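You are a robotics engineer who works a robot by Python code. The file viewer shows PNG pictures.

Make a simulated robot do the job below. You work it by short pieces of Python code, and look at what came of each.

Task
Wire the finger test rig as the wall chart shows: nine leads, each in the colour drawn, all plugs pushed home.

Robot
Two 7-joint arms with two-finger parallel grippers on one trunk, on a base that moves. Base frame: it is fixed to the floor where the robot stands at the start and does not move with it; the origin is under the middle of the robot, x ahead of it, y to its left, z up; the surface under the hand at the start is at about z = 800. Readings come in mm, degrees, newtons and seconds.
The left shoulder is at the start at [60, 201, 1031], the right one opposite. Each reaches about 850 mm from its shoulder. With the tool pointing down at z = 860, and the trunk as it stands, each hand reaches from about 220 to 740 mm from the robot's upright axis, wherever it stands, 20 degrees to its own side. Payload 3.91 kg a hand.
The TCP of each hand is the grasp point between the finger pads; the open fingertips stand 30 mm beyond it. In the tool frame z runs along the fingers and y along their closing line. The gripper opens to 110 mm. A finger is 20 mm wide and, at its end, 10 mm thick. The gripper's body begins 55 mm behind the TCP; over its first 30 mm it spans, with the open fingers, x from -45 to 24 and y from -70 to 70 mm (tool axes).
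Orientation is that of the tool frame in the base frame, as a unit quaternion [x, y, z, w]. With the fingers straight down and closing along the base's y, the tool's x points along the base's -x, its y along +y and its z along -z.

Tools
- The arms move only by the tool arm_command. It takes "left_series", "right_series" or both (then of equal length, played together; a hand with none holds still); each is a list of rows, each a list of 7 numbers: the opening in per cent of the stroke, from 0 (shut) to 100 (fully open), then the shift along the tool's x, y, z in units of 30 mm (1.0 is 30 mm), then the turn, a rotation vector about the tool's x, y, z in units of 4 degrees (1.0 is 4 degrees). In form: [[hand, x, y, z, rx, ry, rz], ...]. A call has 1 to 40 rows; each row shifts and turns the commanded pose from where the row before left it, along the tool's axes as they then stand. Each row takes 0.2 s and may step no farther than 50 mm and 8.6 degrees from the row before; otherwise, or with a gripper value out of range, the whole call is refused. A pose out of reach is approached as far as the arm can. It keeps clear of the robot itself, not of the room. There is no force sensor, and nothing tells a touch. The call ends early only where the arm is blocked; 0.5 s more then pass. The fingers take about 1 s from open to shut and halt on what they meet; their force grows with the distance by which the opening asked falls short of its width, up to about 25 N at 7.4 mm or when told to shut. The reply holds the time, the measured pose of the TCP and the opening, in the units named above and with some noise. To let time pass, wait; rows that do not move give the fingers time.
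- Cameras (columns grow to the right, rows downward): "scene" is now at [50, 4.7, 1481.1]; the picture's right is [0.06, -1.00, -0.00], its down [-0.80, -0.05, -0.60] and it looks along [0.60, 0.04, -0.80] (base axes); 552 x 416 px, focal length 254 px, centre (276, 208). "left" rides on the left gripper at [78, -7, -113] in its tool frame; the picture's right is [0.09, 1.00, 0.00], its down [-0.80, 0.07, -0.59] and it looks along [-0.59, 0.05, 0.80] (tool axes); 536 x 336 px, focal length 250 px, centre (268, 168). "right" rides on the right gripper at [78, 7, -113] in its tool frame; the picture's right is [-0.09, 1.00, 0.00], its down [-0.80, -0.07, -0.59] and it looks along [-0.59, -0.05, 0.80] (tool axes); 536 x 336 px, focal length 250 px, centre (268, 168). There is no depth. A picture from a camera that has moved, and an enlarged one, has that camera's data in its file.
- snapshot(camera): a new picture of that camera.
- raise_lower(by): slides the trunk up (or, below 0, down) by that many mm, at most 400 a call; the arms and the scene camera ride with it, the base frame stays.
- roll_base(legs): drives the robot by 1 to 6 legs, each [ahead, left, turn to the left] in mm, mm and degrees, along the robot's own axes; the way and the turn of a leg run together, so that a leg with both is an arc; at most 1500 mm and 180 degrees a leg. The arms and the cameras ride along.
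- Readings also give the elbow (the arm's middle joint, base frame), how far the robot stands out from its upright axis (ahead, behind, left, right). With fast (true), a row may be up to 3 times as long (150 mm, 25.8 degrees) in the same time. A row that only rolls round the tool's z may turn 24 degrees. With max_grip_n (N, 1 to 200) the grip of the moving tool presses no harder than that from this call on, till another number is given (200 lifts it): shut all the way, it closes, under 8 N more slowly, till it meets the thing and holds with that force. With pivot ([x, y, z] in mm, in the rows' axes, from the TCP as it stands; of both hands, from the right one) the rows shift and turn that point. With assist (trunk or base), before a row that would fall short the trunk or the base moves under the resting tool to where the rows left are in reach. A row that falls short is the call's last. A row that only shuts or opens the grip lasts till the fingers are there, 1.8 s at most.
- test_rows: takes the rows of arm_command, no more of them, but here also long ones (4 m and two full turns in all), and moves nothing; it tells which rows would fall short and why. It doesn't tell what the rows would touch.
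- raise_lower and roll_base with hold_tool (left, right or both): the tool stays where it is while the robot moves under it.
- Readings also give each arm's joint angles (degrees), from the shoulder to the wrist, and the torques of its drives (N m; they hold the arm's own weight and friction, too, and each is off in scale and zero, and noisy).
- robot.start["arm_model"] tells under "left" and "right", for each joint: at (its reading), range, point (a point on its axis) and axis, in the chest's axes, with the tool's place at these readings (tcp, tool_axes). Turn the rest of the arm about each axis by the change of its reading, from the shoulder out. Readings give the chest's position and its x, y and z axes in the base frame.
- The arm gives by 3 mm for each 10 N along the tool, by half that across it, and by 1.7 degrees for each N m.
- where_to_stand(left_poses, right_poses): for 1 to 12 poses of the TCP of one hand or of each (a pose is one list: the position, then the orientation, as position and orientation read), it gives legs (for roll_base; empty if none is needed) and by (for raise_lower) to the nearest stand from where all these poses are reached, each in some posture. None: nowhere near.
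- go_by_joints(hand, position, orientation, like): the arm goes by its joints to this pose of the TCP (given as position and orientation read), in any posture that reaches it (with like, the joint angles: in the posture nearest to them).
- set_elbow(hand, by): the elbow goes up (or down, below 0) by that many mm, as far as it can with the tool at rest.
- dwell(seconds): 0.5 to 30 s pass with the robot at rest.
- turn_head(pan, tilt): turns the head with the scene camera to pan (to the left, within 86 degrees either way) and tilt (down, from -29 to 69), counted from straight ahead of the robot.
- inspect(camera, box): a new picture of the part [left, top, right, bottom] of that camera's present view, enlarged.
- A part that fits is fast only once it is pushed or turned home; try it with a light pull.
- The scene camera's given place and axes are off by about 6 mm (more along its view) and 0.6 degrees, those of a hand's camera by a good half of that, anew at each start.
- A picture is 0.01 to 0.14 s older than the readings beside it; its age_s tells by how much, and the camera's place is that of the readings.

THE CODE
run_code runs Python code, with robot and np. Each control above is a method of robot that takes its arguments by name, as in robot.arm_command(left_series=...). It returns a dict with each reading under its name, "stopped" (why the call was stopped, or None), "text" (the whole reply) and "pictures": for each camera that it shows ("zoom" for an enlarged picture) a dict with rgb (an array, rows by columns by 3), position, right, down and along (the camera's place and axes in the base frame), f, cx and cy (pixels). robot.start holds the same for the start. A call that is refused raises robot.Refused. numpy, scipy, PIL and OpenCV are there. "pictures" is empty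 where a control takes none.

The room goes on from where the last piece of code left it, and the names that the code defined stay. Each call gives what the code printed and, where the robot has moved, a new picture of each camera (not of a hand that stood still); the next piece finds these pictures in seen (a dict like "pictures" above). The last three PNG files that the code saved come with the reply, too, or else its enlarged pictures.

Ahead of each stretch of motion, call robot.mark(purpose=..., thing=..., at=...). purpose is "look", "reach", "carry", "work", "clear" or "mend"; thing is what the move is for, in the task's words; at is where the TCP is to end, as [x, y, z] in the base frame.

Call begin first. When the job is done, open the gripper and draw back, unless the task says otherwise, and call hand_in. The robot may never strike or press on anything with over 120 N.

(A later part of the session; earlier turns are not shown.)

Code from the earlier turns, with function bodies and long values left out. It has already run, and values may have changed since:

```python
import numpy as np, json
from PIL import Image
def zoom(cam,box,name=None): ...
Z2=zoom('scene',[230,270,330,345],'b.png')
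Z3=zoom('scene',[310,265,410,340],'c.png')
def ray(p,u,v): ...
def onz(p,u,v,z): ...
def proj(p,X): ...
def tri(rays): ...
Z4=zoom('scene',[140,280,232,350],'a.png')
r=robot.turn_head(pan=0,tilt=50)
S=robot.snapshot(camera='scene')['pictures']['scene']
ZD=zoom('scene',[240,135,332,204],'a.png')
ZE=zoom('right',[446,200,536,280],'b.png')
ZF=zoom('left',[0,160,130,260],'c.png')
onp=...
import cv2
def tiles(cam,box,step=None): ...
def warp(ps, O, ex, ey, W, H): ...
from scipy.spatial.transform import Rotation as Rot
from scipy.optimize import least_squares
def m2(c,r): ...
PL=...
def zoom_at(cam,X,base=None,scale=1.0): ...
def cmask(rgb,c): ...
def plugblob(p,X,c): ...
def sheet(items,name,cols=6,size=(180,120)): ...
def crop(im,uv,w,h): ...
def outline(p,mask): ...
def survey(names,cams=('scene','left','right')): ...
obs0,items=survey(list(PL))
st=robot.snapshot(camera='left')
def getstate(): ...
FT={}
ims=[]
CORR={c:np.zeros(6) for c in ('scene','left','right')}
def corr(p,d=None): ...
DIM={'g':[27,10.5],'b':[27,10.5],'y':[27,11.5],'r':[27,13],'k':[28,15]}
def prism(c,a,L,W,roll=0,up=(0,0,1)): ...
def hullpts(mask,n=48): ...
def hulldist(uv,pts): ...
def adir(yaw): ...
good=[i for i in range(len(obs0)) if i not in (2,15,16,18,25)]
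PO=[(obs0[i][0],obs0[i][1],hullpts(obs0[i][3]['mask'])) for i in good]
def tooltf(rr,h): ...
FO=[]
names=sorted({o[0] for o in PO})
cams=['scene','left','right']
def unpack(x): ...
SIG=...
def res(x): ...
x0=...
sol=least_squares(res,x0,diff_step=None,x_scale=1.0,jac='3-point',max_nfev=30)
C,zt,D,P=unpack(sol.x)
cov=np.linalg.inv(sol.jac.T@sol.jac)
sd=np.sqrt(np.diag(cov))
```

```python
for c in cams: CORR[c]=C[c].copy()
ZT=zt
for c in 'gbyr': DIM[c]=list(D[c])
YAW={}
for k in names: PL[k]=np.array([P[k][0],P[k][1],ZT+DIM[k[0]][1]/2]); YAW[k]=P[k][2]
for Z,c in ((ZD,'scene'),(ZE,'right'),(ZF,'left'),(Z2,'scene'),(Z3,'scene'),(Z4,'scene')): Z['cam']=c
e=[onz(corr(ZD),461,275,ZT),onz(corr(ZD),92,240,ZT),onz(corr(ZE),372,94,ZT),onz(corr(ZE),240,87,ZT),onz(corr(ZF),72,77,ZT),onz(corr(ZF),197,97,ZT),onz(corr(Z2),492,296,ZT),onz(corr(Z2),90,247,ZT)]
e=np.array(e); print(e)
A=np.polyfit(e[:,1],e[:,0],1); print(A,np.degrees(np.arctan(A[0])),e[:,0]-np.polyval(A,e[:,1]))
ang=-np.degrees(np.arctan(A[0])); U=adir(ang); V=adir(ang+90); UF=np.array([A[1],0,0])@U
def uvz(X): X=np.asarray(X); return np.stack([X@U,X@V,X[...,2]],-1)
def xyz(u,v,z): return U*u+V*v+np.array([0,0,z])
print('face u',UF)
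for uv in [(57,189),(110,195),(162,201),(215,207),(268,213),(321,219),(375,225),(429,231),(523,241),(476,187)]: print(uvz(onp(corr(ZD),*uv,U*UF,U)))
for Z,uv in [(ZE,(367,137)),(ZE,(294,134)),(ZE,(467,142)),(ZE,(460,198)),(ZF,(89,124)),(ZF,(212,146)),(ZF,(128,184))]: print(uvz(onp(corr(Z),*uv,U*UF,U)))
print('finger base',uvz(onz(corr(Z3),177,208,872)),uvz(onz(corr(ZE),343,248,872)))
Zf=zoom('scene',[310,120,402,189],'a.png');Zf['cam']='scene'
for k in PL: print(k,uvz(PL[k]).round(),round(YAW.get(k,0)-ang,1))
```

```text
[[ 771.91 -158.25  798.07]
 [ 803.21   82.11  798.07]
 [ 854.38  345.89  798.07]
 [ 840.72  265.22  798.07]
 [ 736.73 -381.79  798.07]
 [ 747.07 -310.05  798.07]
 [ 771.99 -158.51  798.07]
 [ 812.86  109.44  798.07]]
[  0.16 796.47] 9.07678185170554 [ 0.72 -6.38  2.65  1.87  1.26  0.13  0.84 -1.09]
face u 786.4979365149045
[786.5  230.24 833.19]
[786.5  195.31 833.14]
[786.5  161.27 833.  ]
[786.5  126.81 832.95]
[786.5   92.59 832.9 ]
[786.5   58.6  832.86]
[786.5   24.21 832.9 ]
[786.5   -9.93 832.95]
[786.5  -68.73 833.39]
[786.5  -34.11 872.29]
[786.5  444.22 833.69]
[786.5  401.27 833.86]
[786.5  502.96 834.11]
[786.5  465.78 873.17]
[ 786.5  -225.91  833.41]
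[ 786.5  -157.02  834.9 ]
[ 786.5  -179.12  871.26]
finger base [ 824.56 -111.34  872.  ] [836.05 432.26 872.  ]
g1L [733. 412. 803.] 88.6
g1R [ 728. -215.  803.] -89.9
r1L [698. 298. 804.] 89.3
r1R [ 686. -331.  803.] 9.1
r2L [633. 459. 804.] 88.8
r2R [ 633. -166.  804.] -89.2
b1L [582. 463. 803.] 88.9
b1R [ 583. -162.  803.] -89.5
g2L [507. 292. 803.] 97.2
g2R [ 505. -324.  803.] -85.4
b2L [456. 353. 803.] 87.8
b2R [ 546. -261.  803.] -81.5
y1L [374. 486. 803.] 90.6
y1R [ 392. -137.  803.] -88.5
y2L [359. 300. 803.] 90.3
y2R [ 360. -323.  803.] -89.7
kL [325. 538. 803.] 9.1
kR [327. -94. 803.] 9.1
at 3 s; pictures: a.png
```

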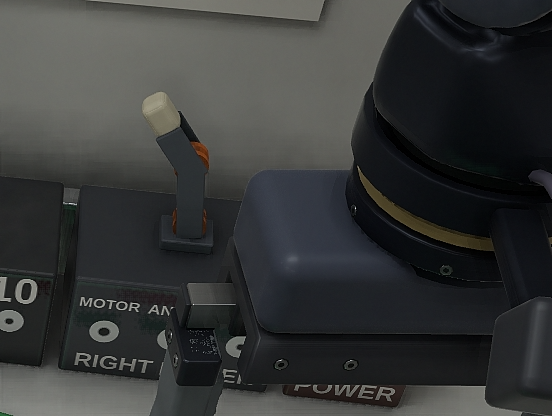

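```python
AM=robot.start['arm_model']
def fk(h,q):
    m=AM[h]; R=np.eye(3); t=np.zeros(3); pts=[];axs=[]
    for i in range(7):
        p=np.array(m['point'][i]); a=np.array(m['axis'][i]); a=a/np.linalg.norm(a)
        pts.append(R@p+t); axs.append(R@a)
        Ri=Rot.from_rotvec(a*np.radians(q[i]-m['at'][i])).as_matrix()
        t=t+R@(p-Ri@p); R=R@Ri
    return R@np.array(m['tcp'])+t,R@np.array(m['tool_axes']).T,np.array(pts),np.array(axs)
def ik(h,pos,Rm,q0=None,it=80):
    m=AM[h]; rg=np.array(m['range']); q=np.array(m['at'] if q0 is None else q0,float); mid=rg.mean(1); half=(rg[:,1]-rg[:,0])/2
    for k in range(it):
        p,R,pts,axs=fk(h,q); e=np.r_[pos-p,200*Rot.from_matrix(Rm@R.T).as_rotvec()]
        J=np.vstack([np.cross(axs,p-pts).T,200*axs.T])
        Ji=J.T@np.linalg.inv(J@J.T+100*np.eye(6))
        g=-((q-mid)/half)**5*0.15
        dq=Ji@e+((np.eye(7)-np.linalg.pinv(J)@J)@g if k<it-10 else 0)
        dq*=min(1,0.25/np.abs(dq).max()); q=np.clip(q+np.degrees(dq),rg[:,0],rg[:,1])
    return q,np.linalg.norm(e),np.minimum(q-rg[:,0],rg[:,1]-q)
def Rtool(yaw,th,lean=0):
    a=adir(yaw); up=np.array([0,0,1.]); t=np.radians(th)
    z=a*np.sin(t)-up*np.cos(t); x=-a*np.cos(t)-up*np.sin(t); M=np.stack([x,np.cross(z,x),z],1)
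    return Rot.from_rotvec(a*np.radians(lean)).as_matrix()@M
poses=[('left',u,v,804,90) for u,v in[(733,412),(698,298),(325,538),(359,300),(633,459)]]+[('right',u,v,804,-90) for u,v in[(728,-215),(686,-331),(327,-94),(360,-323),(392,-137)]]
poses+=[('left',775,v,833,0) for v in (546,358,-10)]+[('right',775,v,833,0) for v in (298,127,-225)]
for th,u0,v0,zc in [(15,70,130,1030),(15,90,130,1030),(15,110,130,1030),(15,90,130,980)]:
    print(th,u0,v0,zc)
    for h,u,v,z,yw in poses:
        Rm=Rtool(yw,th); pos=np.array([u-u0,v-v0,z-zc])-Rm[:,2]*26
        q,e,mg=ik(h,pos,Rm); print('  ',h,u,v,yw,'err',round(e,1),q.round(),'margin',mg.min().round(),mg.argmin()+1)
```

```text
15 70 130 1030
   left 733 412 90 err 0.0 [ -7.  71. -26.  43. -12.  67.  93.] margin 41.0 4
   left 698 298 90 err 0.0 [-21.  70. -29.  55.  -8.  64. 103.] margin 48.0 2
   left 325 538 90 err 0.0 [-10.  25. -52. 136. -52.  11. 105.] margin 16.0 4
   left 359 300 90 err 0.0 [-61.  48. -47. 135.   2.  22. 109.] margin 17.0 4
   left 633 459 90 err 0.0 [-10.  55. -30.  77. -14.  48.  92.] margin 63.0 2
   right 728 -215 -90 err 0.0 [  1.  68. -18.  43. -20.  67.  90.] margin 41.0 4
   right 686 -331 -90 err 0.0 [ 12.  61. -18.  49. -20.  61.  79.] margin 47.0 4
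   right 327 -94 -90 err 0.0 [-54.  42. -50. 144. -15.  13. 115.] margin 8.0 4
   right 360 -323 -90 err 0.0 [ 10.  23. -32. 125. -51.  19.  98.] margin 27.0 4
   right 392 -137 -90 err 0.0 [-37.  38. -45. 132. -28.  20. 115.] margin 20.0 4
   left 775 546 0 err 0.0 [ 18.  66.  -1.  32. -14.  62. -16.] margin 30.0 4
   left 775 358 0 err 0.0 [  1.  63.  -1.  51. -22.  53.   7.] margin 49.0 4
   left 775 -10 0 err 175.4 [-30. 107.   2.   2. -26.  89.  25.] margin 0.0 4
   right 775 298 0 err 230.1 [-33. 110.  10.   2. -34.  92.  22.] margin 0.0 4
   right 775 127 0 err 0.0 [-17.  77.   5.  35. -32.  62.  29.] margin 33.0 4
   right 775 -225 0 err 0.0 [ 14.  63.   4.  42. -23.  58.  -7.] margin 40.0 4
15 90 130 1030
   left 733 412 90 err 0.0 [ -9.  67. -27.  52. -12.  63.  93.] margin 50.0 4
   left 698 298 90 err 0.0 [-24.  68. -31.  62.  -7.  60. 103.] margin 50.0 2
   left 325 538 90 err 0.0 [-11.  24. -56. 139. -61.   8. 111.] margin 13.0 4
   left 359 300 90 err 0.0 [-64.  48. -47. 139.   4.  20. 109.] margin 13.0 4
   left 633 459 90 err 0.0 [-11.  53. -31.  82. -15.  45.  93.] margin 65.0 2
   right 728 -215 -90 err 0.0 [  0.  64. -19.  51. -20.  62.  91.] margin 49.0 4
   right 686 -331 -90 err 0.0 [ 11.  58. -18.  56. -21.  57.  80.] margin 54.0 4
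   right 327 -94 -90 err 0.0 [-56.  42. -51. 148. -15.  11. 116.] margin 4.0 4
   right 360 -323 -90 err 0.0 [ 11.  21. -34. 128. -55.  18. 100.] margin 24.0 4
   right 392 -137 -90 err 0.0 [-39.  38. -47. 136. -29.  17. 116.] margin 16.0 4
   left 775 546 0 err 0.0 [ 18.  61.  -1.  42. -15.  57. -16.] margin 40.0 4
   left 775 358 0 err 0.0 [  1.  59.  -2.  58. -23.  49.   9.] margin 56.0 4
   left 775 -10 0 err 91.1 [-30. 103.   1.   2. -26.  83.  29.] margin 0.0 4
   right 775 298 0 err 161.7 [-34. 107.  10.   2. -34.  87.  27.] margin 0.0 4
   right 775 127 0 err 0.0 [-17.  73.   5.  45. -33.  58.  33.] margin 43.0 4
   right 775 -225 0 err 0.0 [ 15.  58.   4.  51. -23.  53.  -5.] margin 49.0 4
15 110 130 1030
   left 733 412 90 err 0.0 [-11.  64. -28.  59. -12.  59.  94.] margin 54.0 2
   left 698 298 90 err 0.0 [-26.  65. -32.  68.  -7.  57. 104.] margin 53.0 2
   left 325 538 90 err 0.0 [ -1.  18. -47. 142. -84.  12. 129.] margin 10.0 4
   left 359 300 90 err 0.0 [-66.  48. -47. 142.   6.  18. 110.] margin 10.0 4
   left 633 459 90 err 0.0 [-13.  50. -32.  88. -16.  43.  93.] margin 64.0 4
   right 728 -215 -90 err 0.0 [ -1.  61. -20.  59. -20.  58.  92.] margin 57.0 6
   right 686 -331 -90 err 0.0 [ 11.  55. -19.  63. -22.  53.  81.] margin 61.0 4
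   right 327 -94 -90 err 0.0 [-58.  43. -52. 151. -12.   8. 115.] margin 1.0 4
   right 360 -323 -90 err 0.0 [ 12.  19. -35. 131. -60.  16. 102.] margin 21.0 4
   right 392 -137 -90 err 0.0 [-41.  38. -50. 140. -30.  14. 118.] margin 12.0 4
   left 775 546 0 err 0.0 [ 19.  56.  -2.  51. -15.  53. -15.] margin 49.0 4
   left 775 358 0 err 0.0 [  0.  56.  -2.  65. -24.  46.  11.] margin 62.0 2
   left 775 -10 0 err 0.0 [-31.  92.   0.  14. -26.  73.  36.] margin 12.0 4
   right 775 298 0 err 78.7 [-34. 103.  10.   2. -34.  83.  32.] margin 0.0 4
   right 775 127 0 err 0.0 [-18.  69.   5.  53. -35.  55.  36.] margin 49.0 2
   right 775 -225 0 err 0.0 [ 16.  55.   3.  58. -24.  50.  -4.] margin 56.0 4
15 90 130 980
   left 733 412 90 err 0.0 [-11.  63. -27.  51. -12.  68.  92.] margin 47.0 6
   left 698 298 90 err 0.0 [-25.  63. -31.  61.  -8.  65. 103.] margin 50.0 6
   left 325 538 90 err 0.0 [  4.   4. -31. 138. -59.  31. 105.] margin 14.0 4
   left 359 300 90 err 0.0 [-70.  35. -52. 138. -10.  33. 120.] margin 14.0 4
   left 633 459 90 err 0.0 [-13.  47. -30.  82. -17.  52.  92.] margin 63.0 6
   right 728 -215 -90 err 0.0 [ -1.  60. -19.  51. -20.  67.  90.] margin 48.0 6
   right 686 -331 -90 err 0.0 [ 10.  53. -18.  55. -21.  62.  79.] margin 53.0 6
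   right 327 -94 -90 err 0.0 [-45.  17. -32. 147. -45.  37. 144.] margin 5.0 4
   right 360 -323 -90 err 0.0 [ 18.   9. -21. 127. -51.  31.  93.] margin 25.0 4
   right 392 -137 -90 err 0.0 [-28.  19. -29. 135. -46.  37. 130.] margin 17.0 4
   left 775 546 0 err 0.0 [ 16.  57.  -2.  40. -14.  63. -16.] margin 38.0 4
   left 775 358 0 err 0.0 [ -1.  55.  -2.  57. -22.  55.   8.] margin 55.0 4
   left 775 -10 0 err 111.5 [-32. 100.   1.   2. -26.  89.  28.] margin 0.0 4
   right 775 298 0 err 178.2 [-35. 104.  10.   2. -34.  93.  25.] margin 0.0 4
   right 775 127 0 err 0.0 [-19.  69.   5.  43. -32.  64.  31.] margin 41.0 4
   right 775 -225 0 err 0.0 [ 13.  55.   3.  49. -22.  59.  -6.] margin 47.0 4
at 3 s; pictures: none, as the robot has not moved
```

```python
S['cam']='scene'
print('edge',uvz(onz(corr(S),93,276,ZT)),uvz(onz(corr(S),445,336,ZT)))
for th,u0,v0,zc,ps in [(10,105,178,1030,[('left',733,412,804,90),('right',728,-215,804,-90),('left',775,546,833,0),('right',775,229,833,0)]),
    (20,105,178,1030,[('left',698,298,804,90),('right',686,-331,804,-90),('left',775,59,833,0),('right',775,-69,833,0),('right',775,298,833,0),('right',775,-155,833,0),('right',392,-137,804,-90),('left',374,486,804,90),('left',507,292,804,97)])]:
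    for h,u,v,z,yw in ps:
        Rm=Rtool(yw,th); pos=np.array([u-u0,v-v0,z-zc])-Rm[:,2]*26
        q,e,mg=ik(h,pos,Rm); print('  ',th,h,u,v,yw,'err',round(e,1),q.round(),'margin',mg.min().round(),mg.argmin()+1)
def leg_to(cur,u,v,hd):
    d=xyz(u,v,0)[:2]-np.array(cur[:2]); ph=np.radians(hd-cur[2]); a=np.radians(cur[2])+ph/2
    s=np.sinc(ph/2/np.pi); return [float((np.cos(a)*d[0]+np.sin(a)*d[1])/s),float((-np.sin(a)*d[0]+np.cos(a)*d[1])/s),float(hd-cur[2])]
print(leg_to([0,0,0],105,178,ang))
```

```text
edge [286.36 574.66 798.07] [ 282.69 -379.52  798.07]
   10 left 733 412 90 err 0.0 [-12.  65. -26.  58.  -8.  60.  95.] margin 53.0 2
   10 right 728 -215 -90 err 0.0 [  7.  61. -17.  52. -17.  61.  83.] margin 50.0 4
   10 left 775 546 0 err 0.0 [ 13.  59.  -3.  47. -16.  60. -10.] margin 45.0 4
   10 right 775 229 0 err 0.0 [-22.  80.   5.  32. -29.  69.  32.] margin 30.0 4
   20 left 698 298 90 err 0.0 [-32.  72. -34.  62.  -7.  63. 110.] margin 46.0 2
   20 right 686 -331 -90 err 0.0 [ 14.  57. -20.  57. -25.  54.  80.] margin 55.0 4
   20 left 775 59 0 err 0.0 [-30.  82.  -2.  34. -30.  59.  41.] margin 32.0 4
   20 right 775 -69 0 err 0.0 [  6.  53.   3.  69. -32.  39.  14.] margin 65.0 2
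   20 right 775 298 0 err 0.0 [-29.  82.   5.  34. -37.  60.  43.] margin 32.0 4
   20 right 775 -155 0 err 0.0 [ 14.  53.   4.  65. -26.  41.   0.] margin 63.0 4
   20 right 392 -137 -90 err 0.0 [-35.  38. -51. 139. -49.  14. 130.] margin 13.0 4
   20 left 374 486 90 err 0.0 [-43.  43. -59. 142. -29.   9. 112.] margin 10.0 4
   20 left 507 292 97 err 0.0 [-58.  63. -47. 106.   9.  43. 114.] margin 46.0 4
[118.87966686331717, 169.31053907679635, -9.07678185170554]
at 3 s; pictures: none, as the robot has not moved
```

```python
leg=leg_to([0,0,0],105,178,ang)
robot.mark(purpose='reach',thing='green lead nearest the rig',at=[576,205,1090])
r=robot.roll_base(legs=[leg]); print(r['text'])
```

```text
t: 8.7
left_position: [561.7, 197.1, 1090.1]
left_orientation: [0.074, 0.997, 0.0, -0.002]
left_gripper_width: 110.4
left_joint angles: [-22.3, 19.2, 3.4, 89.5, -19.4, 80.9, 30.3]
left_joint torques: [-3.31, -9.09, 2.49, -8.18, 0.13, 0.08, -0.15]
left_elbow: [319.9, 388.2, 1346.2]
right_position: [492.4, -98.0, 1104.6]
right_orientation: [0.074, 0.997, -0.001, -0.001]
right_gripper_width: 110.0
right_joint angles: [-8.2, 9.8, 10.9, 94.3, -20.9, 83.4, 22.9]
right_joint torques: [-3.62, -7.72, 2.29, -8.7, 0.01, 0.0, -0.04]
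right_elbow: [186.1, -175.2, 1346.3]
trunk travel left (down, up): [-475.0, 115.0]
robot x, y, heading: [119.2, 150.0, -8.6]
stands out: [482.0, 287.0, 343.0, 380.0]
chest position: [121.2, 146.2, 1031.2]
chest axes: [[0.9891, -0.1471, -0.0015], [0.1471, 0.9891, 0.0002], [0.0015, -0.0004, 1.0]]
head pan, tilt: [0.0, 50.1]
stopped in leg 1: the robot was blocked (the scanner: something stands in the base's way); the commanded pose is now the measured one
at 9 s; pictures: scene, right, left
```

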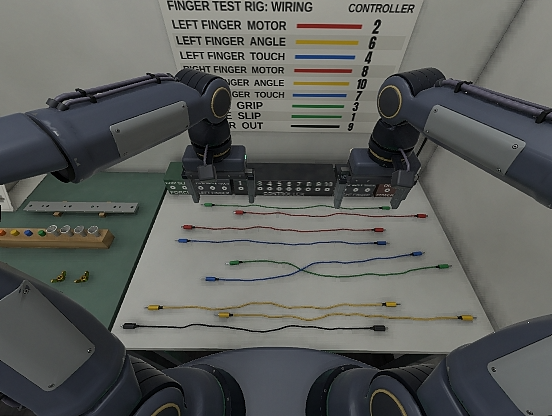

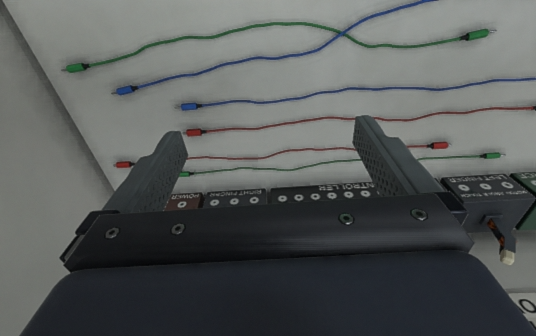

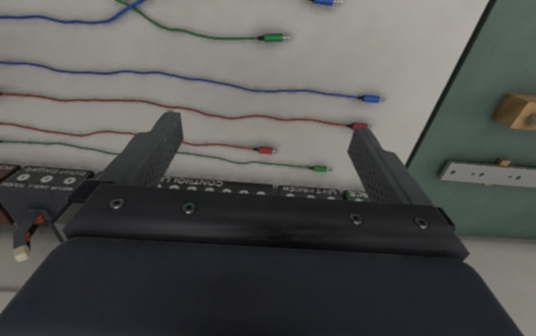

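```python
last=r
T1=tiles('scene',[160,150,405,219]); 
for p in T1: p['cam']='scene'
img=warp([corr(p) for p in T1],xyz(UF,600,890),-V/1.3,[0,0,-1/1.3],1170,140)
TR=tiles('right',[160,170,536,226])
for p in TR: p['cam']='right'
img2=warp([corr(p) for p in TR],xyz(UF,600,890),-V/1.3,[0,0,-1/1.3],1170,140)
TL=tiles('left',[0,155,380,211])
for p in TL: p['cam']='left'
img3=warp([corr(p) for p in TL],xyz(UF,600,890),-V/1.3,[0,0,-1/1.3],1170,140)
Image.fromarray(np.vstack([img,img2,img3])).save('a.png')
z=zoom('right',[435,165,536,275],'b.png'); z=zoom('scene',[160,150,252,219],'c.png')
```

```text
at 9 s; pictures: a.png, b.png, c.png
```

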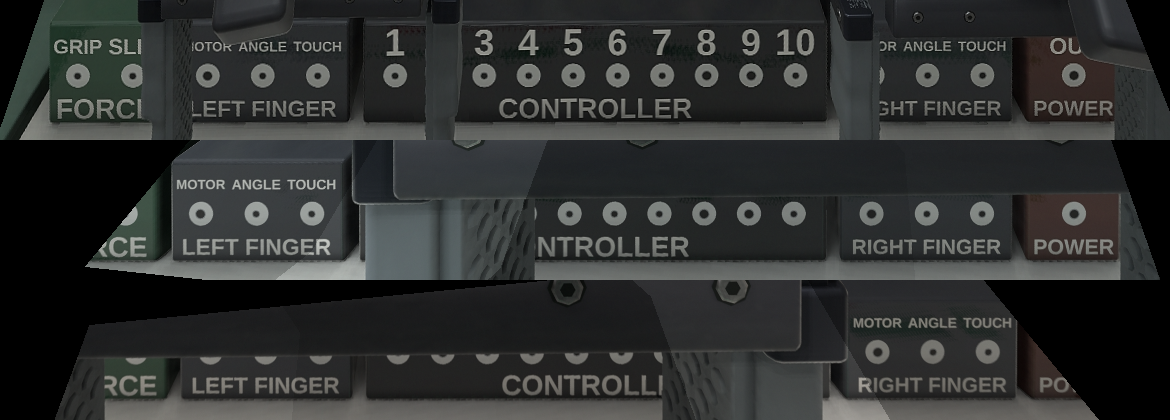

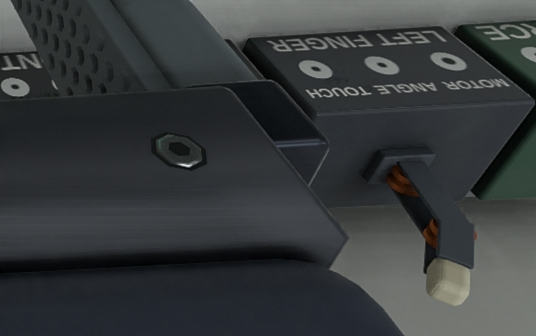

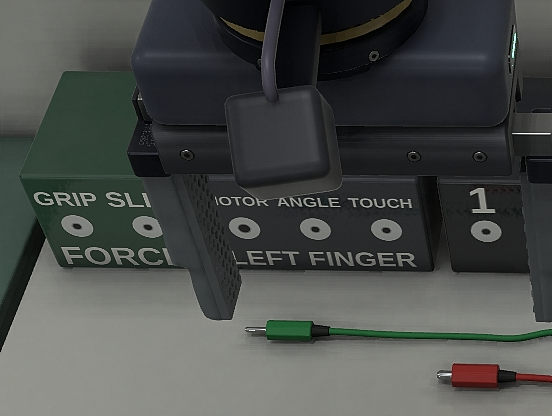

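```python
SV={'GRIP':542,'SLIP':499,'LM':442,'LA':399,'LT':357,'RM':-69,'RA':-112,'RT':-155,'PW':-226}
for i in range(1,11): SV[str(i)]=297-34.1*(i-1)
SK={k:xyz(UF,v,833) for k,v in SV.items()}
def ringpts(p,X,R=9.0,win=4.0):
    # outer edge of the white ring, found along rays in the face plane
    q=corr(p); g=cv2.GaussianBlur(p['rgb'].astype(np.float32).min(2),(0,0),0.7); H,W=g.shape
    c=np.array(X,float); an=np.radians(np.arange(0,360,7.5)); dirs=np.cos(an)[:,None]*V+np.sin(an)[:,None]*np.array([0,0,1.])
    # coarse: match a ring template
    s=3.0; n=int(22*s); im=warp([q],c+V*22+np.array([0,0,22.]),-V/s,[0,0,-1/s],2*n+1,2*n+1).astype(np.float32).min(2)
    yy,xx=np.mgrid[-33:34,-33:34]; rr=np.hypot(xx,yy)/s; T=((rr<R)&(rr>3.3)).astype(np.float32)
    m=cv2.matchTemplate(im,T,cv2.TM_CCOEFF_NORMED); _,sc,_,loc=cv2.minMaxLoc(m)
    c=c-V*(loc[0]+33-n)/s-np.array([0,0,1.])*(loc[1]+33-n)/s
    rs=np.arange(R-2.0,R+2.0,0.05); Xs=c+dirs[:,None,:]*rs[None,:,None]; uv=proj(q,Xs)
    val=cv2.remap(g,(uv[...,0]-.5).astype(np.float32),(uv[...,1]-.5).astype(np.float32),cv2.INTER_LINEAR,borderValue=float('nan'))
    pts=[];hi=np.nanmedian(val[:,:10]);lo=np.nanmedian(val[:,-10:])
    for i in range(len(an)):
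        v=val[i]
        if np.isnan(v).any(): continue
        a,b=v[:10].mean(),v[-10:].mean()
        if a-b<0.55*(hi-lo) or a-b<12: continue
        t=(a+b)/2; j=np.argmax(v<t)
        if j==0: continue
        f=(v[j-1]-t)/(v[j-1]-v[j]); pts.append(c+dirs[i]*(rs[j-1]+0.05*f))
    if len(pts)<14: return None
    pts=np.array(pts); a=np.stack([(pts-c)@V,(pts-c)[:,2]],1)
    fit=least_squares(lambda x:np.linalg.norm(a-x[:2],axis=1)-x[2],[0,0,R],loss='cauchy',f_scale=0.12)
    cc=c+V*fit.x[0]+np.array([0,0,fit.x[1]])
    return dict(X=cc,uv=proj(q,cc),R=fit.x[2],n=int((np.abs(fit.fun)<0.25).sum()),score=sc,edge=proj(q,pts))
def zoom_at(cam,X,base=None,scale=1.0):
    if base is None: base=robot.snapshot(camera=cam)['pictures'][cam]
    base['cam']=cam; q=corr(base)
    if (X-q['position'])@q['along']<20: return None
    u,v=proj(q,X); H,W=base['rgb'].shape[:2]
    if not(0<u<W and 0<v<H): return None
    w,h=((92,69) if cam=='scene' else (89,56)); w=int(w*scale);h=int(h*scale)
    x=int(np.clip(round(u-w/2),0,W-w)); y=int(np.clip(round(v-h/2),0,H-h))
    p=zoom(cam,[x,y,x+w,y+h]); p['cam']=cam; p['t']=last['t']
    return p
def sock_survey(keys,cams_=('scene','left','right'),minn=36):
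    out=[]
    for cam in cams_:
        base=robot.snapshot(camera=cam)['pictures'][cam]
        for k in keys:
            p=zoom_at(cam,SK[k],base)
            if p is None: continue
            o=ringpts(p,SK[k])
            if o is None or o['score']<0.6 or o['n']<minn: continue
            out.append((k,p,o['uv'])); print(cam,k,uvz(o['X']),round(o['R'],2),o['n'],round(o['score'],2))
    return out
SO=sock_survey(list(SK))
obs1,items=survey(list(PL)); sheet(items,'a.png')
```

```text
scene GRIP [786.5  540.44 832.13] 9.13 48 0.92
scene SLIP [786.5  498.08 832.16] 9.08 37 0.89
scene LM [786.5  440.53 832.19] 9.12 48 0.94
scene LA [786.5  398.22 832.21] 9.08 48 0.93
scene LT [786.5  355.82 832.24] 9.13 48 0.92
scene RA [ 786.5  -113.08  832.54] 9.06 48 0.93
scene RT [ 786.5  -155.32  832.59] 9.1 48 0.93
scene PW [ 786.5  -225.6   832.64] 9.08 48 0.95
scene 1 [786.5  296.38 832.28] 9.07 48 0.93
scene 3 [786.5  227.93 832.39] 9.06 48 0.93
scene 4 [786.5  193.69 832.38] 9.12 48 0.93
scene 5 [786.5  159.47 832.36] 9.06 48 0.93
scene 6 [786.5  125.19 832.41] 9.06 46 0.93
scene 7 [786.5   91.   832.47] 9.12 47 0.93
scene 8 [786.5   56.81 832.47] 9.06 48 0.95
scene 9 [786.5   22.62 832.47] 9.12 48 0.95
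scene 10 [786.5  -11.53 832.51] 9.05 46 0.93
left RM [786.5  -74.56 835.07] 9.22 48 0.94
left RA [ 786.5  -116.94  835.11] 9.16 48 0.93
left RT [ 786.5  -159.46  835.15] 9.19 48 0.92
right LM [786.5 445.7 833.7] 9.21 48 0.94
right LA [786.5  403.02 833.7 ] 9.17 48 0.93
right LT [786.5  360.22 833.73] 9.21 48 0.93
right RM [786.5  -70.03 833.74] 9.21 48 0.95
right RA [ 786.5  -112.47  833.75] 9.18 48 0.93
right RT [ 786.5  -155.03  833.76] 9.2 48 0.93
right PW [ 786.5  -225.79  833.75] 9.19 48 0.94
right 5 [786.5  162.17 833.77] 9.19 48 0.93
right 6 [786.5  127.61 833.74] 9.19 48 0.93
right 7 [786.5   93.14 833.75] 9.25 48 0.92
right 8 [786.5   58.68 833.76] 9.19 48 0.95
right 9 [786.5   24.24 833.75] 9.25 48 0.94
right 10 [786.5  -10.19 833.75] 9.2 48 0.93
at 9 s; pictures: a.png
```

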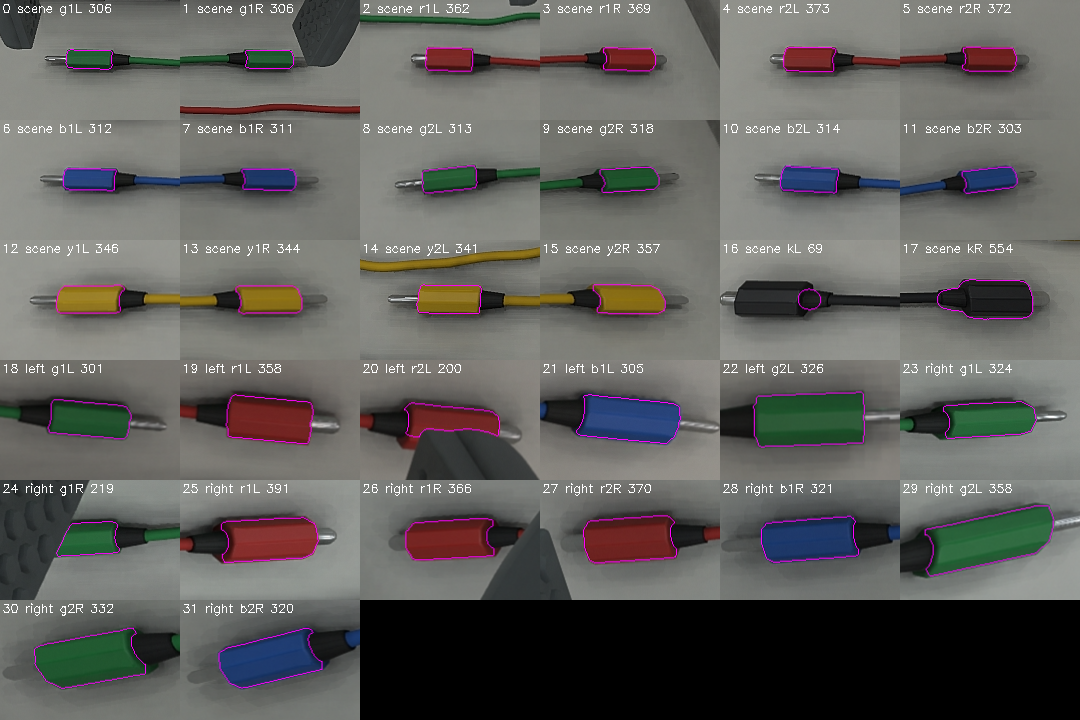

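```python
def fitplug(p,pts,k,X0=None,yaw0=None,free=True):
    q=corr(p); L,W=DIM[k[0]]; X0=PL[k] if X0 is None else X0
    if yaw0 is None: yaw0=YAW.get(k,ang+(90 if k[-1]=='L' else -90))
    z=ZT+W/2; c0=onz(q,*pts.mean(0),z)
    f=lambda x:np.r_[hulldist(proj(q,prism(np.array([x[0],x[1],z]),adir(x[2]),L+x[3],W+x[4])),pts),x[3:]*(1.0 if free else 100)]
    s=least_squares(f,[c0[0],c0[1],yaw0,0,0],diff_step=None,jac='3-point',loss='soft_l1',f_scale=1.0)
    X=np.array([s.x[0],s.x[1],z]); return dict(X=X,yaw=s.x[2],uv=proj(q,X),dL=s.x[3],dW=s.x[4],rms=np.sqrt(np.mean(s.fun**2)))
OB=[]   # (kind,key,picture,uv)
def light(p): return {a:b for a,b in p.items() if a!='rgb'}
for k,p,pts in PO:
    p['t']=3.0; o=fitplug(p,pts,k); OB.append(('plug',k,light(p),o['uv']))
for i,(k,p,uv,b) in enumerate(obs1):
    if i in (16,17,20,24): continue
    o=fitplug(p,hullpts(b['mask']),k); OB.append(('plug',k,light(p),o['uv'])); print(k,p['cam'],uvz(o['X']),round(o['yaw']-ang,1),round(o['dL'],2),round(o['dW'],2),round(o['rms'],2))
    if p['cam']=='scene': YAW[k]=o['yaw']
for k,p,uv in SO: OB.append(('sock',k,light(p),uv))
# finger corners: kept in the tool frame, with the camera's given place in the tool frame
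def camtool(p,rr):
    Rt,t=tooltf(rr,p['cam']); return Rt.T@(p['position']-t),Rt.T@np.stack([p['right'],p['down'],p['along']],1)
for h in ('left','right'):
    b=robot.snapshot(camera=h)['pictures'][h]; b['cam']=h; a=camtool(b,last); print(h,a[0],a[1].T.round(4).tolist())
    b=dict(robot.start['pictures'][h]); b['cam']=h; a=camtool(b,robot.start); print(h,a[0],a[1].T.round(4).tolist())
```

```text
g1L scene [731.39 409.17 803.35] 89.4 -0.27 0.37 0.4
g1R scene [ 727.89 -215.25  803.35] -89.2 -0.67 0.17 0.41
r1L scene [698.23 296.41 804.29] 88.6 0.22 0.38 0.31
r1R scene [ 693.62 -327.51  804.29] -91.0 -0.94 0.1 0.49
r2L scene [633.05 457.75 804.29] 90.0 -0.72 0.32 0.41
r2R scene [ 632.73 -166.52  804.29] -90.0 -0.11 0.05 0.34
b1L scene [581.62 461.48 803.24] 89.1 -0.98 0.27 0.5
b1R scene [ 582.94 -162.78  803.24] -90.0 -0.21 0.15 0.31
g2L scene [507.17 290.18 803.35] 97.8 1.05 -0.05 0.38
g2R scene [ 505.24 -324.54  803.35] -84.9 -0.72 -0.13 0.45
b2L scene [455.85 351.84 803.24] 87.8 -0.26 -0.02 0.39
b2R scene [ 546.47 -261.84  803.24] -81.2 -0.99 -0.05 0.45
y1L scene [374.3  485.33 803.39] 91.4 -0.49 -0.09 0.34
y1R scene [ 392.14 -138.13  803.39] -89.0 -0.6 0.06 0.29
y2L scene [358.73 299.19 803.39] 90.2 -0.12 -0.04 0.3
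y2R scene [ 360.47 -324.03  803.39] -90.0 -1.41 0.11 0.63
g1L left [733.48 407.85 803.35] 89.5 0.01 0.27 0.48
r1L left [700.01 294.38 804.29] 89.1 1.23 0.25 0.49
b1L left [583.25 460.22 803.24] 90.0 0.12 -0.09 0.35
g2L left [508.38 288.93 803.35] 97.4 1.52 -0.03 0.54
g1L right [732.31 414.08 803.35] 88.9 -2.0 0.15 0.6
r1L right [698.8  299.8  804.29] 89.2 -0.98 0.15 0.63
r1R right [ 693.91 -328.45  804.29] -90.1 -0.43 -0.05 0.42
r2R right [ 632.85 -166.68  804.29] -89.8 0.4 -0.1 0.35
b1R right [ 582.66 -162.89  803.24] -89.8 0.3 0.23 0.44
g2L right [506.51 293.05 803.35] 97.7 -0.28 -0.3 0.7
g2R right [ 504.81 -324.58  803.35] -85.1 -0.1 0.08 1.37
b2R right [ 546.11 -261.69  803.24] -81.6 0.17 0.2 0.59
left [  78.26   -5.78 -113.89] [[0.0878, 0.9961, 0.0014], [-0.7989, 0.0713, -0.5973], [-0.595, 0.0515, 0.802]]
left [  79.79   -7.26 -112.7 ] [[0.0918, 0.9957, -0.0021], [-0.8002, 0.0725, -0.5953], [-0.5927, 0.0564, 0.8034]]
right [  81.27    7.67 -114.87] [[-0.0876, 0.9961, -0.0034], [-0.8006, -0.0725, -0.5946], [-0.5926, -0.0495, 0.8039]]
right [  79.82    8.04 -112.8 ] [[-0.0866, 0.9963, -0.0005], [-0.8014, -0.0699, -0.594], [-0.5918, -0.051, 0.8045]]
at 9 s; pictures: none, as the robot has not moved
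```

```python
s=robot.snapshot(camera='left'); print(s.keys(), s['pictures']['left']['position'])
for i in range(4):
    last=robot.dwell(seconds=0.5)
    print(last['t'],last['left_position'],last['left_orientation'],last['right_position'],last['right_orientation'],last['robot x, y, heading'],last['chest position'])
    for h in ('left','right'):
        b=robot.snapshot(camera=h)['pictures'][h]; b['cam']=h; a=camtool(b,last); print('   ',h,b['position'],b['along'].round(4).tolist(),a[0],a[1].T.round(4).tolist())
    b=robot.snapshot(camera='scene')['pictures']['scene']; print('   ',b['position'],b['along'].round(4).tolist())
```

```text
dict_keys(['stopped', 'text', 'taken', 'pictures']) [ 483.9  202.9 1204.3]
9.2 [561.7, 197.2, 1090.1] [0.074, 0.997, 0.0, -0.002] [492.4, -98.0, 1104.6] [0.074, 0.997, -0.001, -0.001] [119.2, 150.0, -8.6] [121.2, 146.2, 1031.2]
    left [ 483.9  202.9 1204.3] [0.5929, -0.0367, -0.8044] [  78.24   -5.88 -113.89] [[0.0878, 0.9961, 0.0014], [-0.7989, 0.0713, -0.5973], [-0.595, 0.0515, 0.802]]
    right [ 413.5  -78.2 1219.6] [0.5771, -0.1379, -0.8049] [  81.17    7.69 -114.87] [[-0.0876, 0.9961, -0.0034], [-0.8006, -0.0725, -0.5947], [-0.5926, -0.0495, 0.8039]]
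    [ 171.3  138.7 1484.8] [0.6338, -0.0941, -0.7678]
9.7 [561.7, 197.2, 1090.1] [0.074, 0.997, 0.0, -0.002] [492.4, -98.0, 1104.6] [0.074, 0.997, -0.001, -0.001] [119.2, 150.0, -8.6] [121.2, 146.2, 1031.2]
    left [ 483.9  202.9 1204.3] [0.5929, -0.0367, -0.8044] [  78.24   -5.88 -113.89] [[0.0879, 0.9961, 0.0014], [-0.7989, 0.0713, -0.5973], [-0.595, 0.0515, 0.802]]
    right [ 413.5  -78.2 1219.6] [0.5771, -0.1379, -0.8049] [  81.17    7.69 -114.87] [[-0.0877, 0.9962, -0.0034], [-0.8006, -0.0725, -0.5947], [-0.5926, -0.0495, 0.8039]]
    [ 171.3  138.7 1484.8] [0.6338, -0.0941, -0.7678]
10.2 [561.7, 197.2, 1090.1] [0.074, 0.997, 0.0, -0.002] [492.4, -98.0, 1104.6] [0.074, 0.997, -0.001, -0.001] [119.2, 150.0, -8.6] [121.2, 146.2, 1031.2]
    left [ 483.9  202.9 1204.3] [0.593, -0.0367, -0.8044] [  78.24   -5.88 -113.89] [[0.0878, 0.9961, 0.0014], [-0.7989, 0.0713, -0.5973], [-0.5951, 0.0515, 0.802]]
    right [ 413.5  -78.2 1219.6] [0.5771, -0.1379, -0.8049] [  81.17    7.69 -114.87] [[-0.0876, 0.9961, -0.0034], [-0.8006, -0.0725, -0.5947], [-0.5926, -0.0495, 0.8039]]
    [ 171.3  138.7 1484.8] [0.6338, -0.0941, -0.7678]
10.8 [561.7, 197.2, 1090.1] [0.074, 0.997, 0.0, -0.002] [492.4, -98.0, 1104.6] [0.074, 0.997, -0.001, -0.001] [119.2, 150.0, -8.6] [121.2, 146.2, 1031.2]
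    left [ 483.9  202.9 1204.3] [0.593, -0.0367, -0.8044] [  78.24   -5.88 -113.89] [[0.0879, 0.9961, 0.0014], [-0.7989, 0.0713, -0.5973], [-0.5951, 0.0515, 0.802]]
    right [ 413.5  -78.2 1219.6] [0.5771, -0.1379, -0.8049] [  81.17    7.69 -114.87] [[-0.0876, 0.9961, -0.0034], [-0.8006, -0.0725, -0.5946], [-0.5926, -0.0495, 0.8039]]
    [ 171.3  138.7 1484.8] [0.6338, -0.0941, -0.7678]
at 11 s; pictures: scene
```

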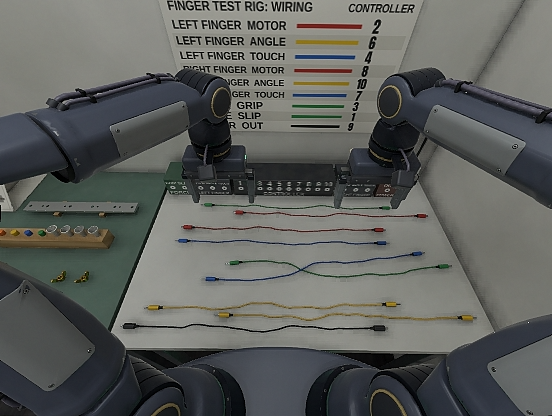

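```python
def nominal(h):
    s=-1 if h=='left' else 1; Rz=Rot.from_euler('z',s*5.1,degrees=True).as_matrix(); pt=np.radians(36.5)
    M=Rz@np.stack([[0,1,0],[-np.cos(pt),0,-np.sin(pt)],[-np.sin(pt),0,np.cos(pt)]],1)
    return Rz@np.array([78.3,0,-113.]),M
def intool(p,d=None):
    # the picture with its camera placed in the tool frame
    t,M=nominal(p['cam']); q=dict(p); q['position']=t; q['right'],q['down'],q['along']=M.T
    return corr(q,d)
FO=[]
for k,pts in dict(L1=[(333.5,76),(354.5,233.5)],L2=[(181.5,54),(133.5,203.5)],R1=[(351.5,54),(400.5,202.5)],R2=[(126.5,69),(105.5,232.5)]).items():
    s=-1 if k[1]=='1' else 1
    for x,uv in zip((9.5,-9.5),pts): FO.append((light(FT[k]),np.array([x,s*55.0,30]),np.array(uv)))
def stkey(p): return (p['cam'],)+tuple(np.round(p['position'],0))
def bundle(verbose=True):
    global ZT,UF,U,V,ang,ZS
    pk=sorted({o[1] for o in OB if o[0]=='plug'}); sk=list(SK); sts=sorted({stkey(o[2]) for o in OB})
    old={stkey(o[2]) for o in OB if o[2]['t']<5}
    i0=18; iP=i0+7; iS=iP+2*len(pk); iT=iS+len(sk)
    G={}
    for o in OB: G.setdefault(stkey(o[2]),[]).append(o)
    pre={}
    for s,os_ in G.items():
        pre[s]=(np.array([(o[3]-[o[2]['cx'],o[2]['cy']])/o[2]['f'] for o in os_]),np.array([o[2]['f']/(1.2 if o[0]=='plug' else 0.4) for o in os_]))
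    def world(x):
        zt,uf,an,zs=x[i0:i0+4]; u,v=adir(an),adir(an+90); W={}
        for i,k in enumerate(pk): W['plug',k]=np.array([x[iP+2*i],x[iP+2*i+1],zt+DIM[k[0]][1]/2])
        for i,k in enumerate(sk): W['sock',k]=u*uf+v*x[iS+i]+np.array([0,0,zs])
        return W
    def f(x):
        W=world(x); out=[x[6*i:6*i+6]/SIG[c] for i,c in enumerate(cams)]; b=x[i0+4:i0+7]; out.append(b/[3,3,.3])
        Rb=Rot.from_euler('z',b[2],degrees=True).as_matrix()
        for j,s in enumerate(sts):
            c=s[0]; n=x[iT+6*j:iT+6*j+6]; out.append(n/(np.array([.5,.5,.5,.1,.1,.1]) if c=='scene' else np.array([.9,.9,.9,.15,.15,.15])))
            q=corr(G[s][0][2],x[6*cams.index(c):6*cams.index(c)+6]+n); X=np.array([W[o[0],o[1]] for o in G[s]])
            if s in old: X=X@Rb.T+[b[0],b[1],0]
            X=X-q['position']; z=X@q['along']; e=np.stack([X@q['right']/z,X@q['down']/z],1)-pre[s][0]
            out.append((e*pre[s][1][:,None]).ravel())
        sv=dict(zip(sk,x[iS:iT])); out.append(np.diff([sv[str(i)] for i in range(1,11)],2)/0.03)
        for p,X,uv in FO: i=cams.index(p['cam']); out.append((proj(intool(p,x[6*i:6*i+6]),X)-uv)/2.5)
        return np.concatenate(out)
    x0=np.concatenate([CORR[c] for c in cams]+[[ZT,UF,ang,SK['1'][2],0,0,0],np.ravel([PL0[k][:2] for k in pk]),[SK[k]@V for k in sk],np.zeros(6*len(sts))])
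    s=least_squares(f,x0+1e-3,jac='2-point',diff_step=None,loss='soft_l1',f_scale=2,max_nfev=25,x_scale='jac'); x=s.x
    sd=np.sqrt(np.diag(np.linalg.pinv(s.jac.T@s.jac)))
    for i,c in enumerate(cams): CORR[c]=x[6*i:6*i+6].copy()
    ZT,UF,ang,ZS=x[i0:i0+4]; U,V=adir(ang),adir(ang+90); W=world(x)
    for k in pk: PL0[k]=W['plug',k]
    for k in sk: SK[k]=W['sock',k]
    if verbose:
        print('rms',np.sqrt(np.mean(s.fun**2)),'max',np.abs(s.fun).max()); print(CORR,sd[:18]); print('zt,uf,ang,zs,base',x[i0:iP],sd[i0:iP])
        for j,t in enumerate(sts): print(t[0],np.array(t[1:]),x[iT+6*j:iT+6*j+6])
        print({k:round(float(SK[k]@V),2) for k in sk}); print('fingers',s.fun[-2*len(FO):]*2.5)
PL0={k:v.copy() for k,v in PL.items()}
bundle()
for k in PL0: PL[k]=PL0[k].copy(); print(k,uvz(PL[k]),round(YAW.get(k,0)-ang,1))
```

```text
rms 0.30203140191895955 max 1.622461208479487
{'scene': array([-5.34,  2.71,  5.21,  0.3 ,  0.35, -0.33]), 'left': array([ 0.43,  1.41, -0.77,  0.32, -0.15, -0.06]), 'right': array([ 0.29, -1.89,  0.17,  0.13, -0.06,  0.02])} [1.54 1.63 1.67 0.14 0.13 0.11 0.41 0.58 0.38 0.19 0.12 0.1  0.39 0.43 0.38 0.14 0.12 0.1 ]
zt,uf,ang,zs,base [800.23 779.44  -8.98 836.64  -0.32   0.16   0.03] [1.77 1.93 0.13 1.77 1.   1.24 0.1 ]
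left [ 352.  108. 1203.] [-0.12  0.03 -0.63  0.05 -0.09  0.  ]
left [ 484.  203. 1204.] [ 0.24 -0.7  -0.18  0.15  0.05  0.01]
right [ 326. -180. 1218.] [ 0.12  0.5  -0.43 -0.04  0.02  0.03]
right [ 413.  -78. 1220.] [-0.29  0.29  1.46 -0.01 -0.07  0.04]
scene [  53.   -0. 1485.] [-0.01 -0.03  0.06  0.01 -0.01 -0.01]
scene [ 171.  139. 1485.] [-0.06  0.07 -0.04  0.01  0.03 -0.  ]
{'GRIP': 534.52, 'SLIP': 492.69, 'LM': 435.8, 'LA': 394.02, 'LT': 352.13, 'RM': -70.82, 'RA': -112.72, 'RT': -154.75, 'PW': -224.67, '1': 293.39, '2': 259.48, '3': 225.58, '4': 191.67, '5': 157.76, '6': 123.84, '7': 89.93, '8': 56.01, '9': 22.09, '10': -11.83}
fingers [ 0.85 -1.09  0.13  2.45 -0.11 -0.5  -1.    0.19 -0.75 -0.    0.04  0.51  0.2   0.76  0.71 -2.44]
g1L [727.22 406.41 805.52] 89.3
g1R [ 723.14 -215.19  805.52] -89.3
r1L [694.13 294.17 806.46] 88.5
r1R [ 688.78 -327.3   806.46] -91.1
r2L [629.71 454.41 806.46] 89.9
r2R [ 628.54 -166.57  806.46] -90.1
b1L [578.76 458.56 805.41] 89.1
b1R [ 578.9  -162.75  805.41] -90.1
g2L [504.5  288.8  805.52] 97.7
g2R [ 501.35 -323.63  805.52] -85.0
b2L [453.58 349.91 805.41] 87.7
b2R [ 542.49 -261.09  805.41] -81.3
y1L [372.82 483.01 805.56] 91.3
y1R [ 389.21 -137.63  805.56] -89.1
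y2L [356.87 297.89 805.56] 90.1
y2R [ 357.06 -323.03  805.56] -90.1
kL [326.1  537.49 803.  ] 9.0
kR [326.7  -94.16 803.  ] 9.0
at 11 s; pictures: none, as the robot has not moved
```

```python
HANDS=('left','right'); UP=np.array([0,0,1.])
CMD={h:[tooltf(last,h)[1],tooltf(last,h)[0],100.] for h in HANDS}
LOG=[]
def plan(W,smooth=True):
    # W: {hand:[(pos,R,opening or None,mm per row),...]}, the same number of waypoints for both hands
    n=len(next(iter(W.values()))); seq={}; dur=[]
    for h,w in W.items():
        p0,R0,g0=CMD[h]; Q=[np.r_[p0,0,0,0]]; G=[]
        for (p,R,g,st) in w:
            Q.append(np.r_[p,Rot.from_matrix(R@R0.T).as_rotvec(degrees=True)]); g0=g0 if g is None else g; G.append(g0)
        seq[h]=(np.array(Q),G)
    for i in range(n):
        d=max(max(np.linalg.norm(seq[h][0][i+1,:3]-seq[h][0][i,:3])/W[h][i][3],np.linalg.norm(seq[h][0][i+1,3:]-seq[h][0][i,3:])/7.5) for h in W)
        dur.append(max(1,int(np.ceil(d-1e-6))))
    rows={};end={};path={}
    for h,(Q,G) in seq.items():
        S_=[Q[0]];gs=[]
        for i in range(n):
            for j in range(1,dur[i]+1): S_.append(Q[i]+(Q[i+1]-Q[i])*j/dur[i]); gs.append(G[i])
        S_=np.array(S_)
        if smooth:
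            E=np.vstack([S_[:1],S_[:1],S_,S_[-1:],S_[-1:]]); S_=0.25*E[:-2]+0.5*E[1:-1]+0.25*E[2:]; gs=[gs[0]]+gs+[gs[-1]]
        p0,R0,_=CMD[h]; p,R=p0,R0; rr=[]; path[h]=[]
        for q,g in zip(S_[1:],gs):
            Rn=Rot.from_rotvec(q[3:],degrees=True).as_matrix()@R0
            rr.append([float(g)]+[float(a) for a in R.T@(q[:3]-p)/30]+[float(a) for a in Rot.from_matrix(R.T@Rn).as_rotvec(degrees=True)/4]); p,R=q[:3],Rn; path[h].append((p,R))
        rows[h+'_series']=rr; end[h]=[p.copy(),R.copy(),gs[-1]]
    return rows,end,path
def status():
    for h in HANDS:
        R,t=tooltf(last,h); print(h,'t',last['t'],'uvz',uvz(t).round(1),'meas-cmd',uvz(t-CMD[h][0]).round(1),uvz(Rot.from_matrix(R@CMD[h][1].T).as_rotvec(degrees=True)).round(2),'w',last[h+'_gripper_width'],'q',np.round(last[h+'_joint angles']).astype(int).tolist())
def test(W,**k):
    rows,end,_=plan(W,**k); t=robot.test_rows(**rows); print(len(next(iter(rows.values()))),'rows:',t['text']); return t
def go(W,smooth=True,quiet=False,**k):
    global last
    rows,end,_=plan(W,smooth); last=robot.arm_command(**rows,**k)
    if last['stopped'] or 'short' in last['text']:
        print('STOPPED',last['stopped']); print(last['text'])
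        for h in W: R,t=tooltf(last,h); CMD[h]=[t,R,end[h][2]]
        raise RuntimeError('stopped')
    for h in W: CMD[h]=end[h]; LOG.append((h,end[h][0].copy(),end[h][1].copy(),{a:b for a,b in last.items() if a!='pictures'}))
    if not quiet: status()
    return last
def pct(mm): return 100*mm/110.
def grasp_pose(X,yaw,th,clear=1.8,ahead=0.0):
    # low fingertip corner 'clear' above the table; the plug's middle 'ahead' of the middle of the pad where it touches
    R=Rtool(yaw,th); t=np.radians(th); hz=X[2]-ZT
    tipz=ZT+clear+10*np.sin(t)           # middle of the fingertip edge
    s=(X[2]-tipz)/np.cos(t)              # up the finger from the tip to the plug's height
    p=X-adir(yaw)*ahead+R[:,2]*s-R[:,2]*30
    return p,R
G={h:grasp_pose(PL[k],YAW[k],10) for h,k in (('left','g1L'),('right','g1R'))}
W={h:[(G[h][0]+UP*110-U*25,G[h][1],pct(30),38),(G[h][0]+UP*45,G[h][1],None,25)] for h in HANDS}
print({h:uvz(G[h][0]) for h in HANDS}); t=test(W); print(t.keys())
```

```text
{'left': array([727.16, 401.51, 833.32]), 'right': array([ 723.09, -210.29,  833.32])}
18 rows: every row is in reach
dict_keys(['stopped', 'text', 'every row is in reach', 'pictures'])
at 11 s; pictures: scene
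```

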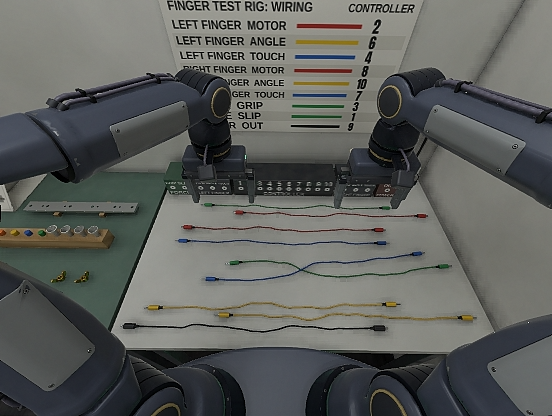

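```python
G={h:grasp_pose(PL[k],YAW[k],10,ahead=3) for h,k in (('left','g1L'),('right','g1R'))}
W={h:[(G[h][0]+UP*110-U*25,G[h][1],pct(30),38),(G[h][0]+UP*40,G[h][1],None,25)] for h in HANDS}
robot.mark(purpose='reach',thing='both plugs of the first green lead',at=G['left'][0].round().tolist())
go(W); print(last['text'])
```

```text
left t 15.4 uvz [727.6 398.1 875.7] meas-cmd [ 0.5 -0.5  2.4] [ 0.03 -0.19 -0.18] w 30.0 q [-11, 60, -19, 57, -15, 66, 96]
right t 15.4 uvz [ 722.  -207.6  874.3] meas-cmd [-1.1 -0.4  1. ] [ 0.08 -0.06  0.11] w 30.1 q [6, 56, -13, 54, -20, 65, 85]
t: 15.4
left_position: [780.8, 279.6, 875.7]
left_orientation: [-0.641, 0.762, 0.055, 0.068]
left_gripper_width: 30.0
left_joint angles: [-11.0, 59.8, -19.4, 56.8, -14.6, 65.5, 95.7]
left_joint torques: [-5.91, -18.07, 0.75, -7.7, -0.11, 0.01, -0.12]
left_elbow: [491.9, 300.0, 1209.2]
right_position: [680.7, -317.8, 874.3]
right_orientation: [0.753, 0.652, -0.065, 0.057]
right_gripper_width: 30.1
right_joint angles: [5.9, 55.5, -13.0, 54.0, -20.3, 65.4, 84.6]
right_joint torques: [-7.96, -18.4, 0.51, -8.31, -0.17, -0.05, -0.02]
right_elbow: [411.3, -194.8, 1202.6]
left joints allow a turn about the tool's z of: [280.0, -100.0]
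right joints allow a turn about the tool's z of: [110.0, -270.0]
trunk travel left (down, up): [-475.0, 115.0]
robot x, y, heading: [119.2, 150.0, -8.6]
stands out: [691.0, 287.0, 287.0, 411.0]
chest position: [122.4, 145.5, 1030.8]
chest axes: [[0.9891, -0.1471, -0.0029], [0.1471, 0.9891, 0.0004], [0.0028, -0.0008, 1.0]]
head pan, tilt: [0.0, 50.1]
at 15 s; pictures: scene, right, left
```

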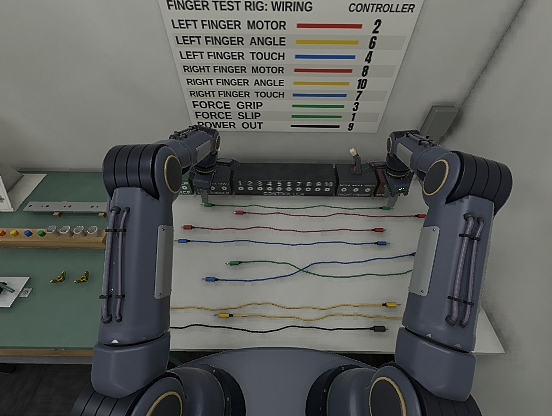

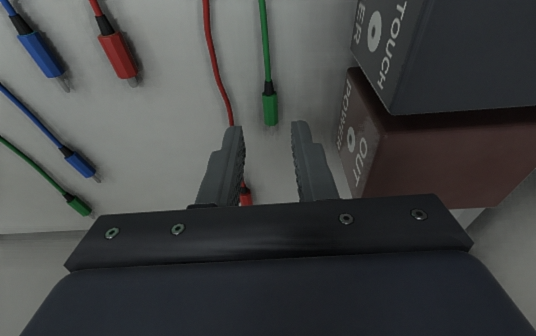

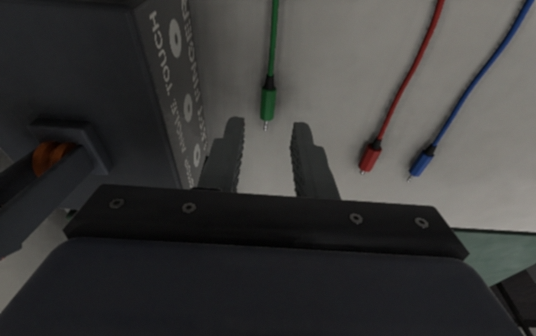

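```python
obs2,items=survey(['g1L','g1R','r2L','b1L','r2R','b1R','b2R','g2R'],('left','right')); sheet(items,'a.png')
for k,p,uv,b in obs2:
    o=fitplug(p,hullpts(b['mask']),k); print(k,p['cam'],uvz(o['X']),'model',uvz(PL[k]),round(o['yaw']-ang,1),round(o['dL'],2),round(o['dW'],2),round(o['rms'],2))
SO2=sock_survey(['LT','LA','LM','RT','PW'],('left','right'),minn=25)
FT['L3']=zoom('left',[222,108,318,168]);FT['R3']=zoom('right',[222,112,318,172])
ims=[]
for k,h in (('L3','left'),('R3','right')):
    p=FT[k]; p['cam']=h; im=np.clip(p['rgb'].astype(float)*1.8,0,255).astype(np.uint8).copy()
    for s in (-1,1):
        pts=np.array([[9.5,s*15,0],[9.5,s*15,30],[-9.5,s*15,30],[-9.5,s*15,0]]); uv=proj(intool(p),pts); print(k,uv[1:3].round(1).tolist())
        for a in uv[1:3]: cv2.circle(im,tuple(a.round().astype(int)),2,(255,0,0),1)
    ims.append(im)
Image.fromarray(np.hstack(ims)).save('b.png')
```

```text
g1L left [729.55 405.69 805.52] model [727.22 406.41 805.52] 89.3 -1.08 0.26 0.62
r2L left [632.4  454.23 806.46] model [629.71 454.41 806.46] 90.4 -1.11 -0.13 1.24
b1L left [581.41 458.24 805.41] model [578.76 458.56 805.41] 90.9 -1.38 0.19 0.56
g1R right [ 724.12 -215.58  805.52] model [ 723.14 -215.19  805.52] -90.9 -1.27 0.51 0.74
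r2R right [ 629.72 -166.94  806.46] model [ 628.54 -166.57  806.46] -90.4 -0.21 0.13 1.47
b1R right [ 580.17 -163.01  805.41] model [ 578.9  -162.75  805.41] -90.3 -0.01 0.56 0.54
b2R right [ 543.78 -261.04  805.41] model [ 542.49 -261.09  805.41] -82.2 -0.66 0.35 1.25
g2R right [ 502.56 -323.54  805.52] model [ 501.35 -323.63  805.52] -85.7 -0.37 -0.16 0.84
left LT [779.44 349.99 840.91] 8.74 48 0.86
left LA [779.44 390.37 841.28] 8.69 48 0.87
left LM [779.44 430.45 841.65] 8.72 48 0.91
right RT [ 779.44 -155.09  836.37] 9.05 48 0.9
right PW [ 779.44 -225.13  836.2 ] 9.08 48 0.87
L3 [[130.8, 55.5], [125.3, 201.6]]
L3 [[396.5, 77.5], [373.4, 220.8]]
R3 [[115.2, 78.1], [138.8, 220.5]]
R3 [[382.5, 56.3], [388.4, 201.5]]
at 15 s; pictures: a.png, b.png
```

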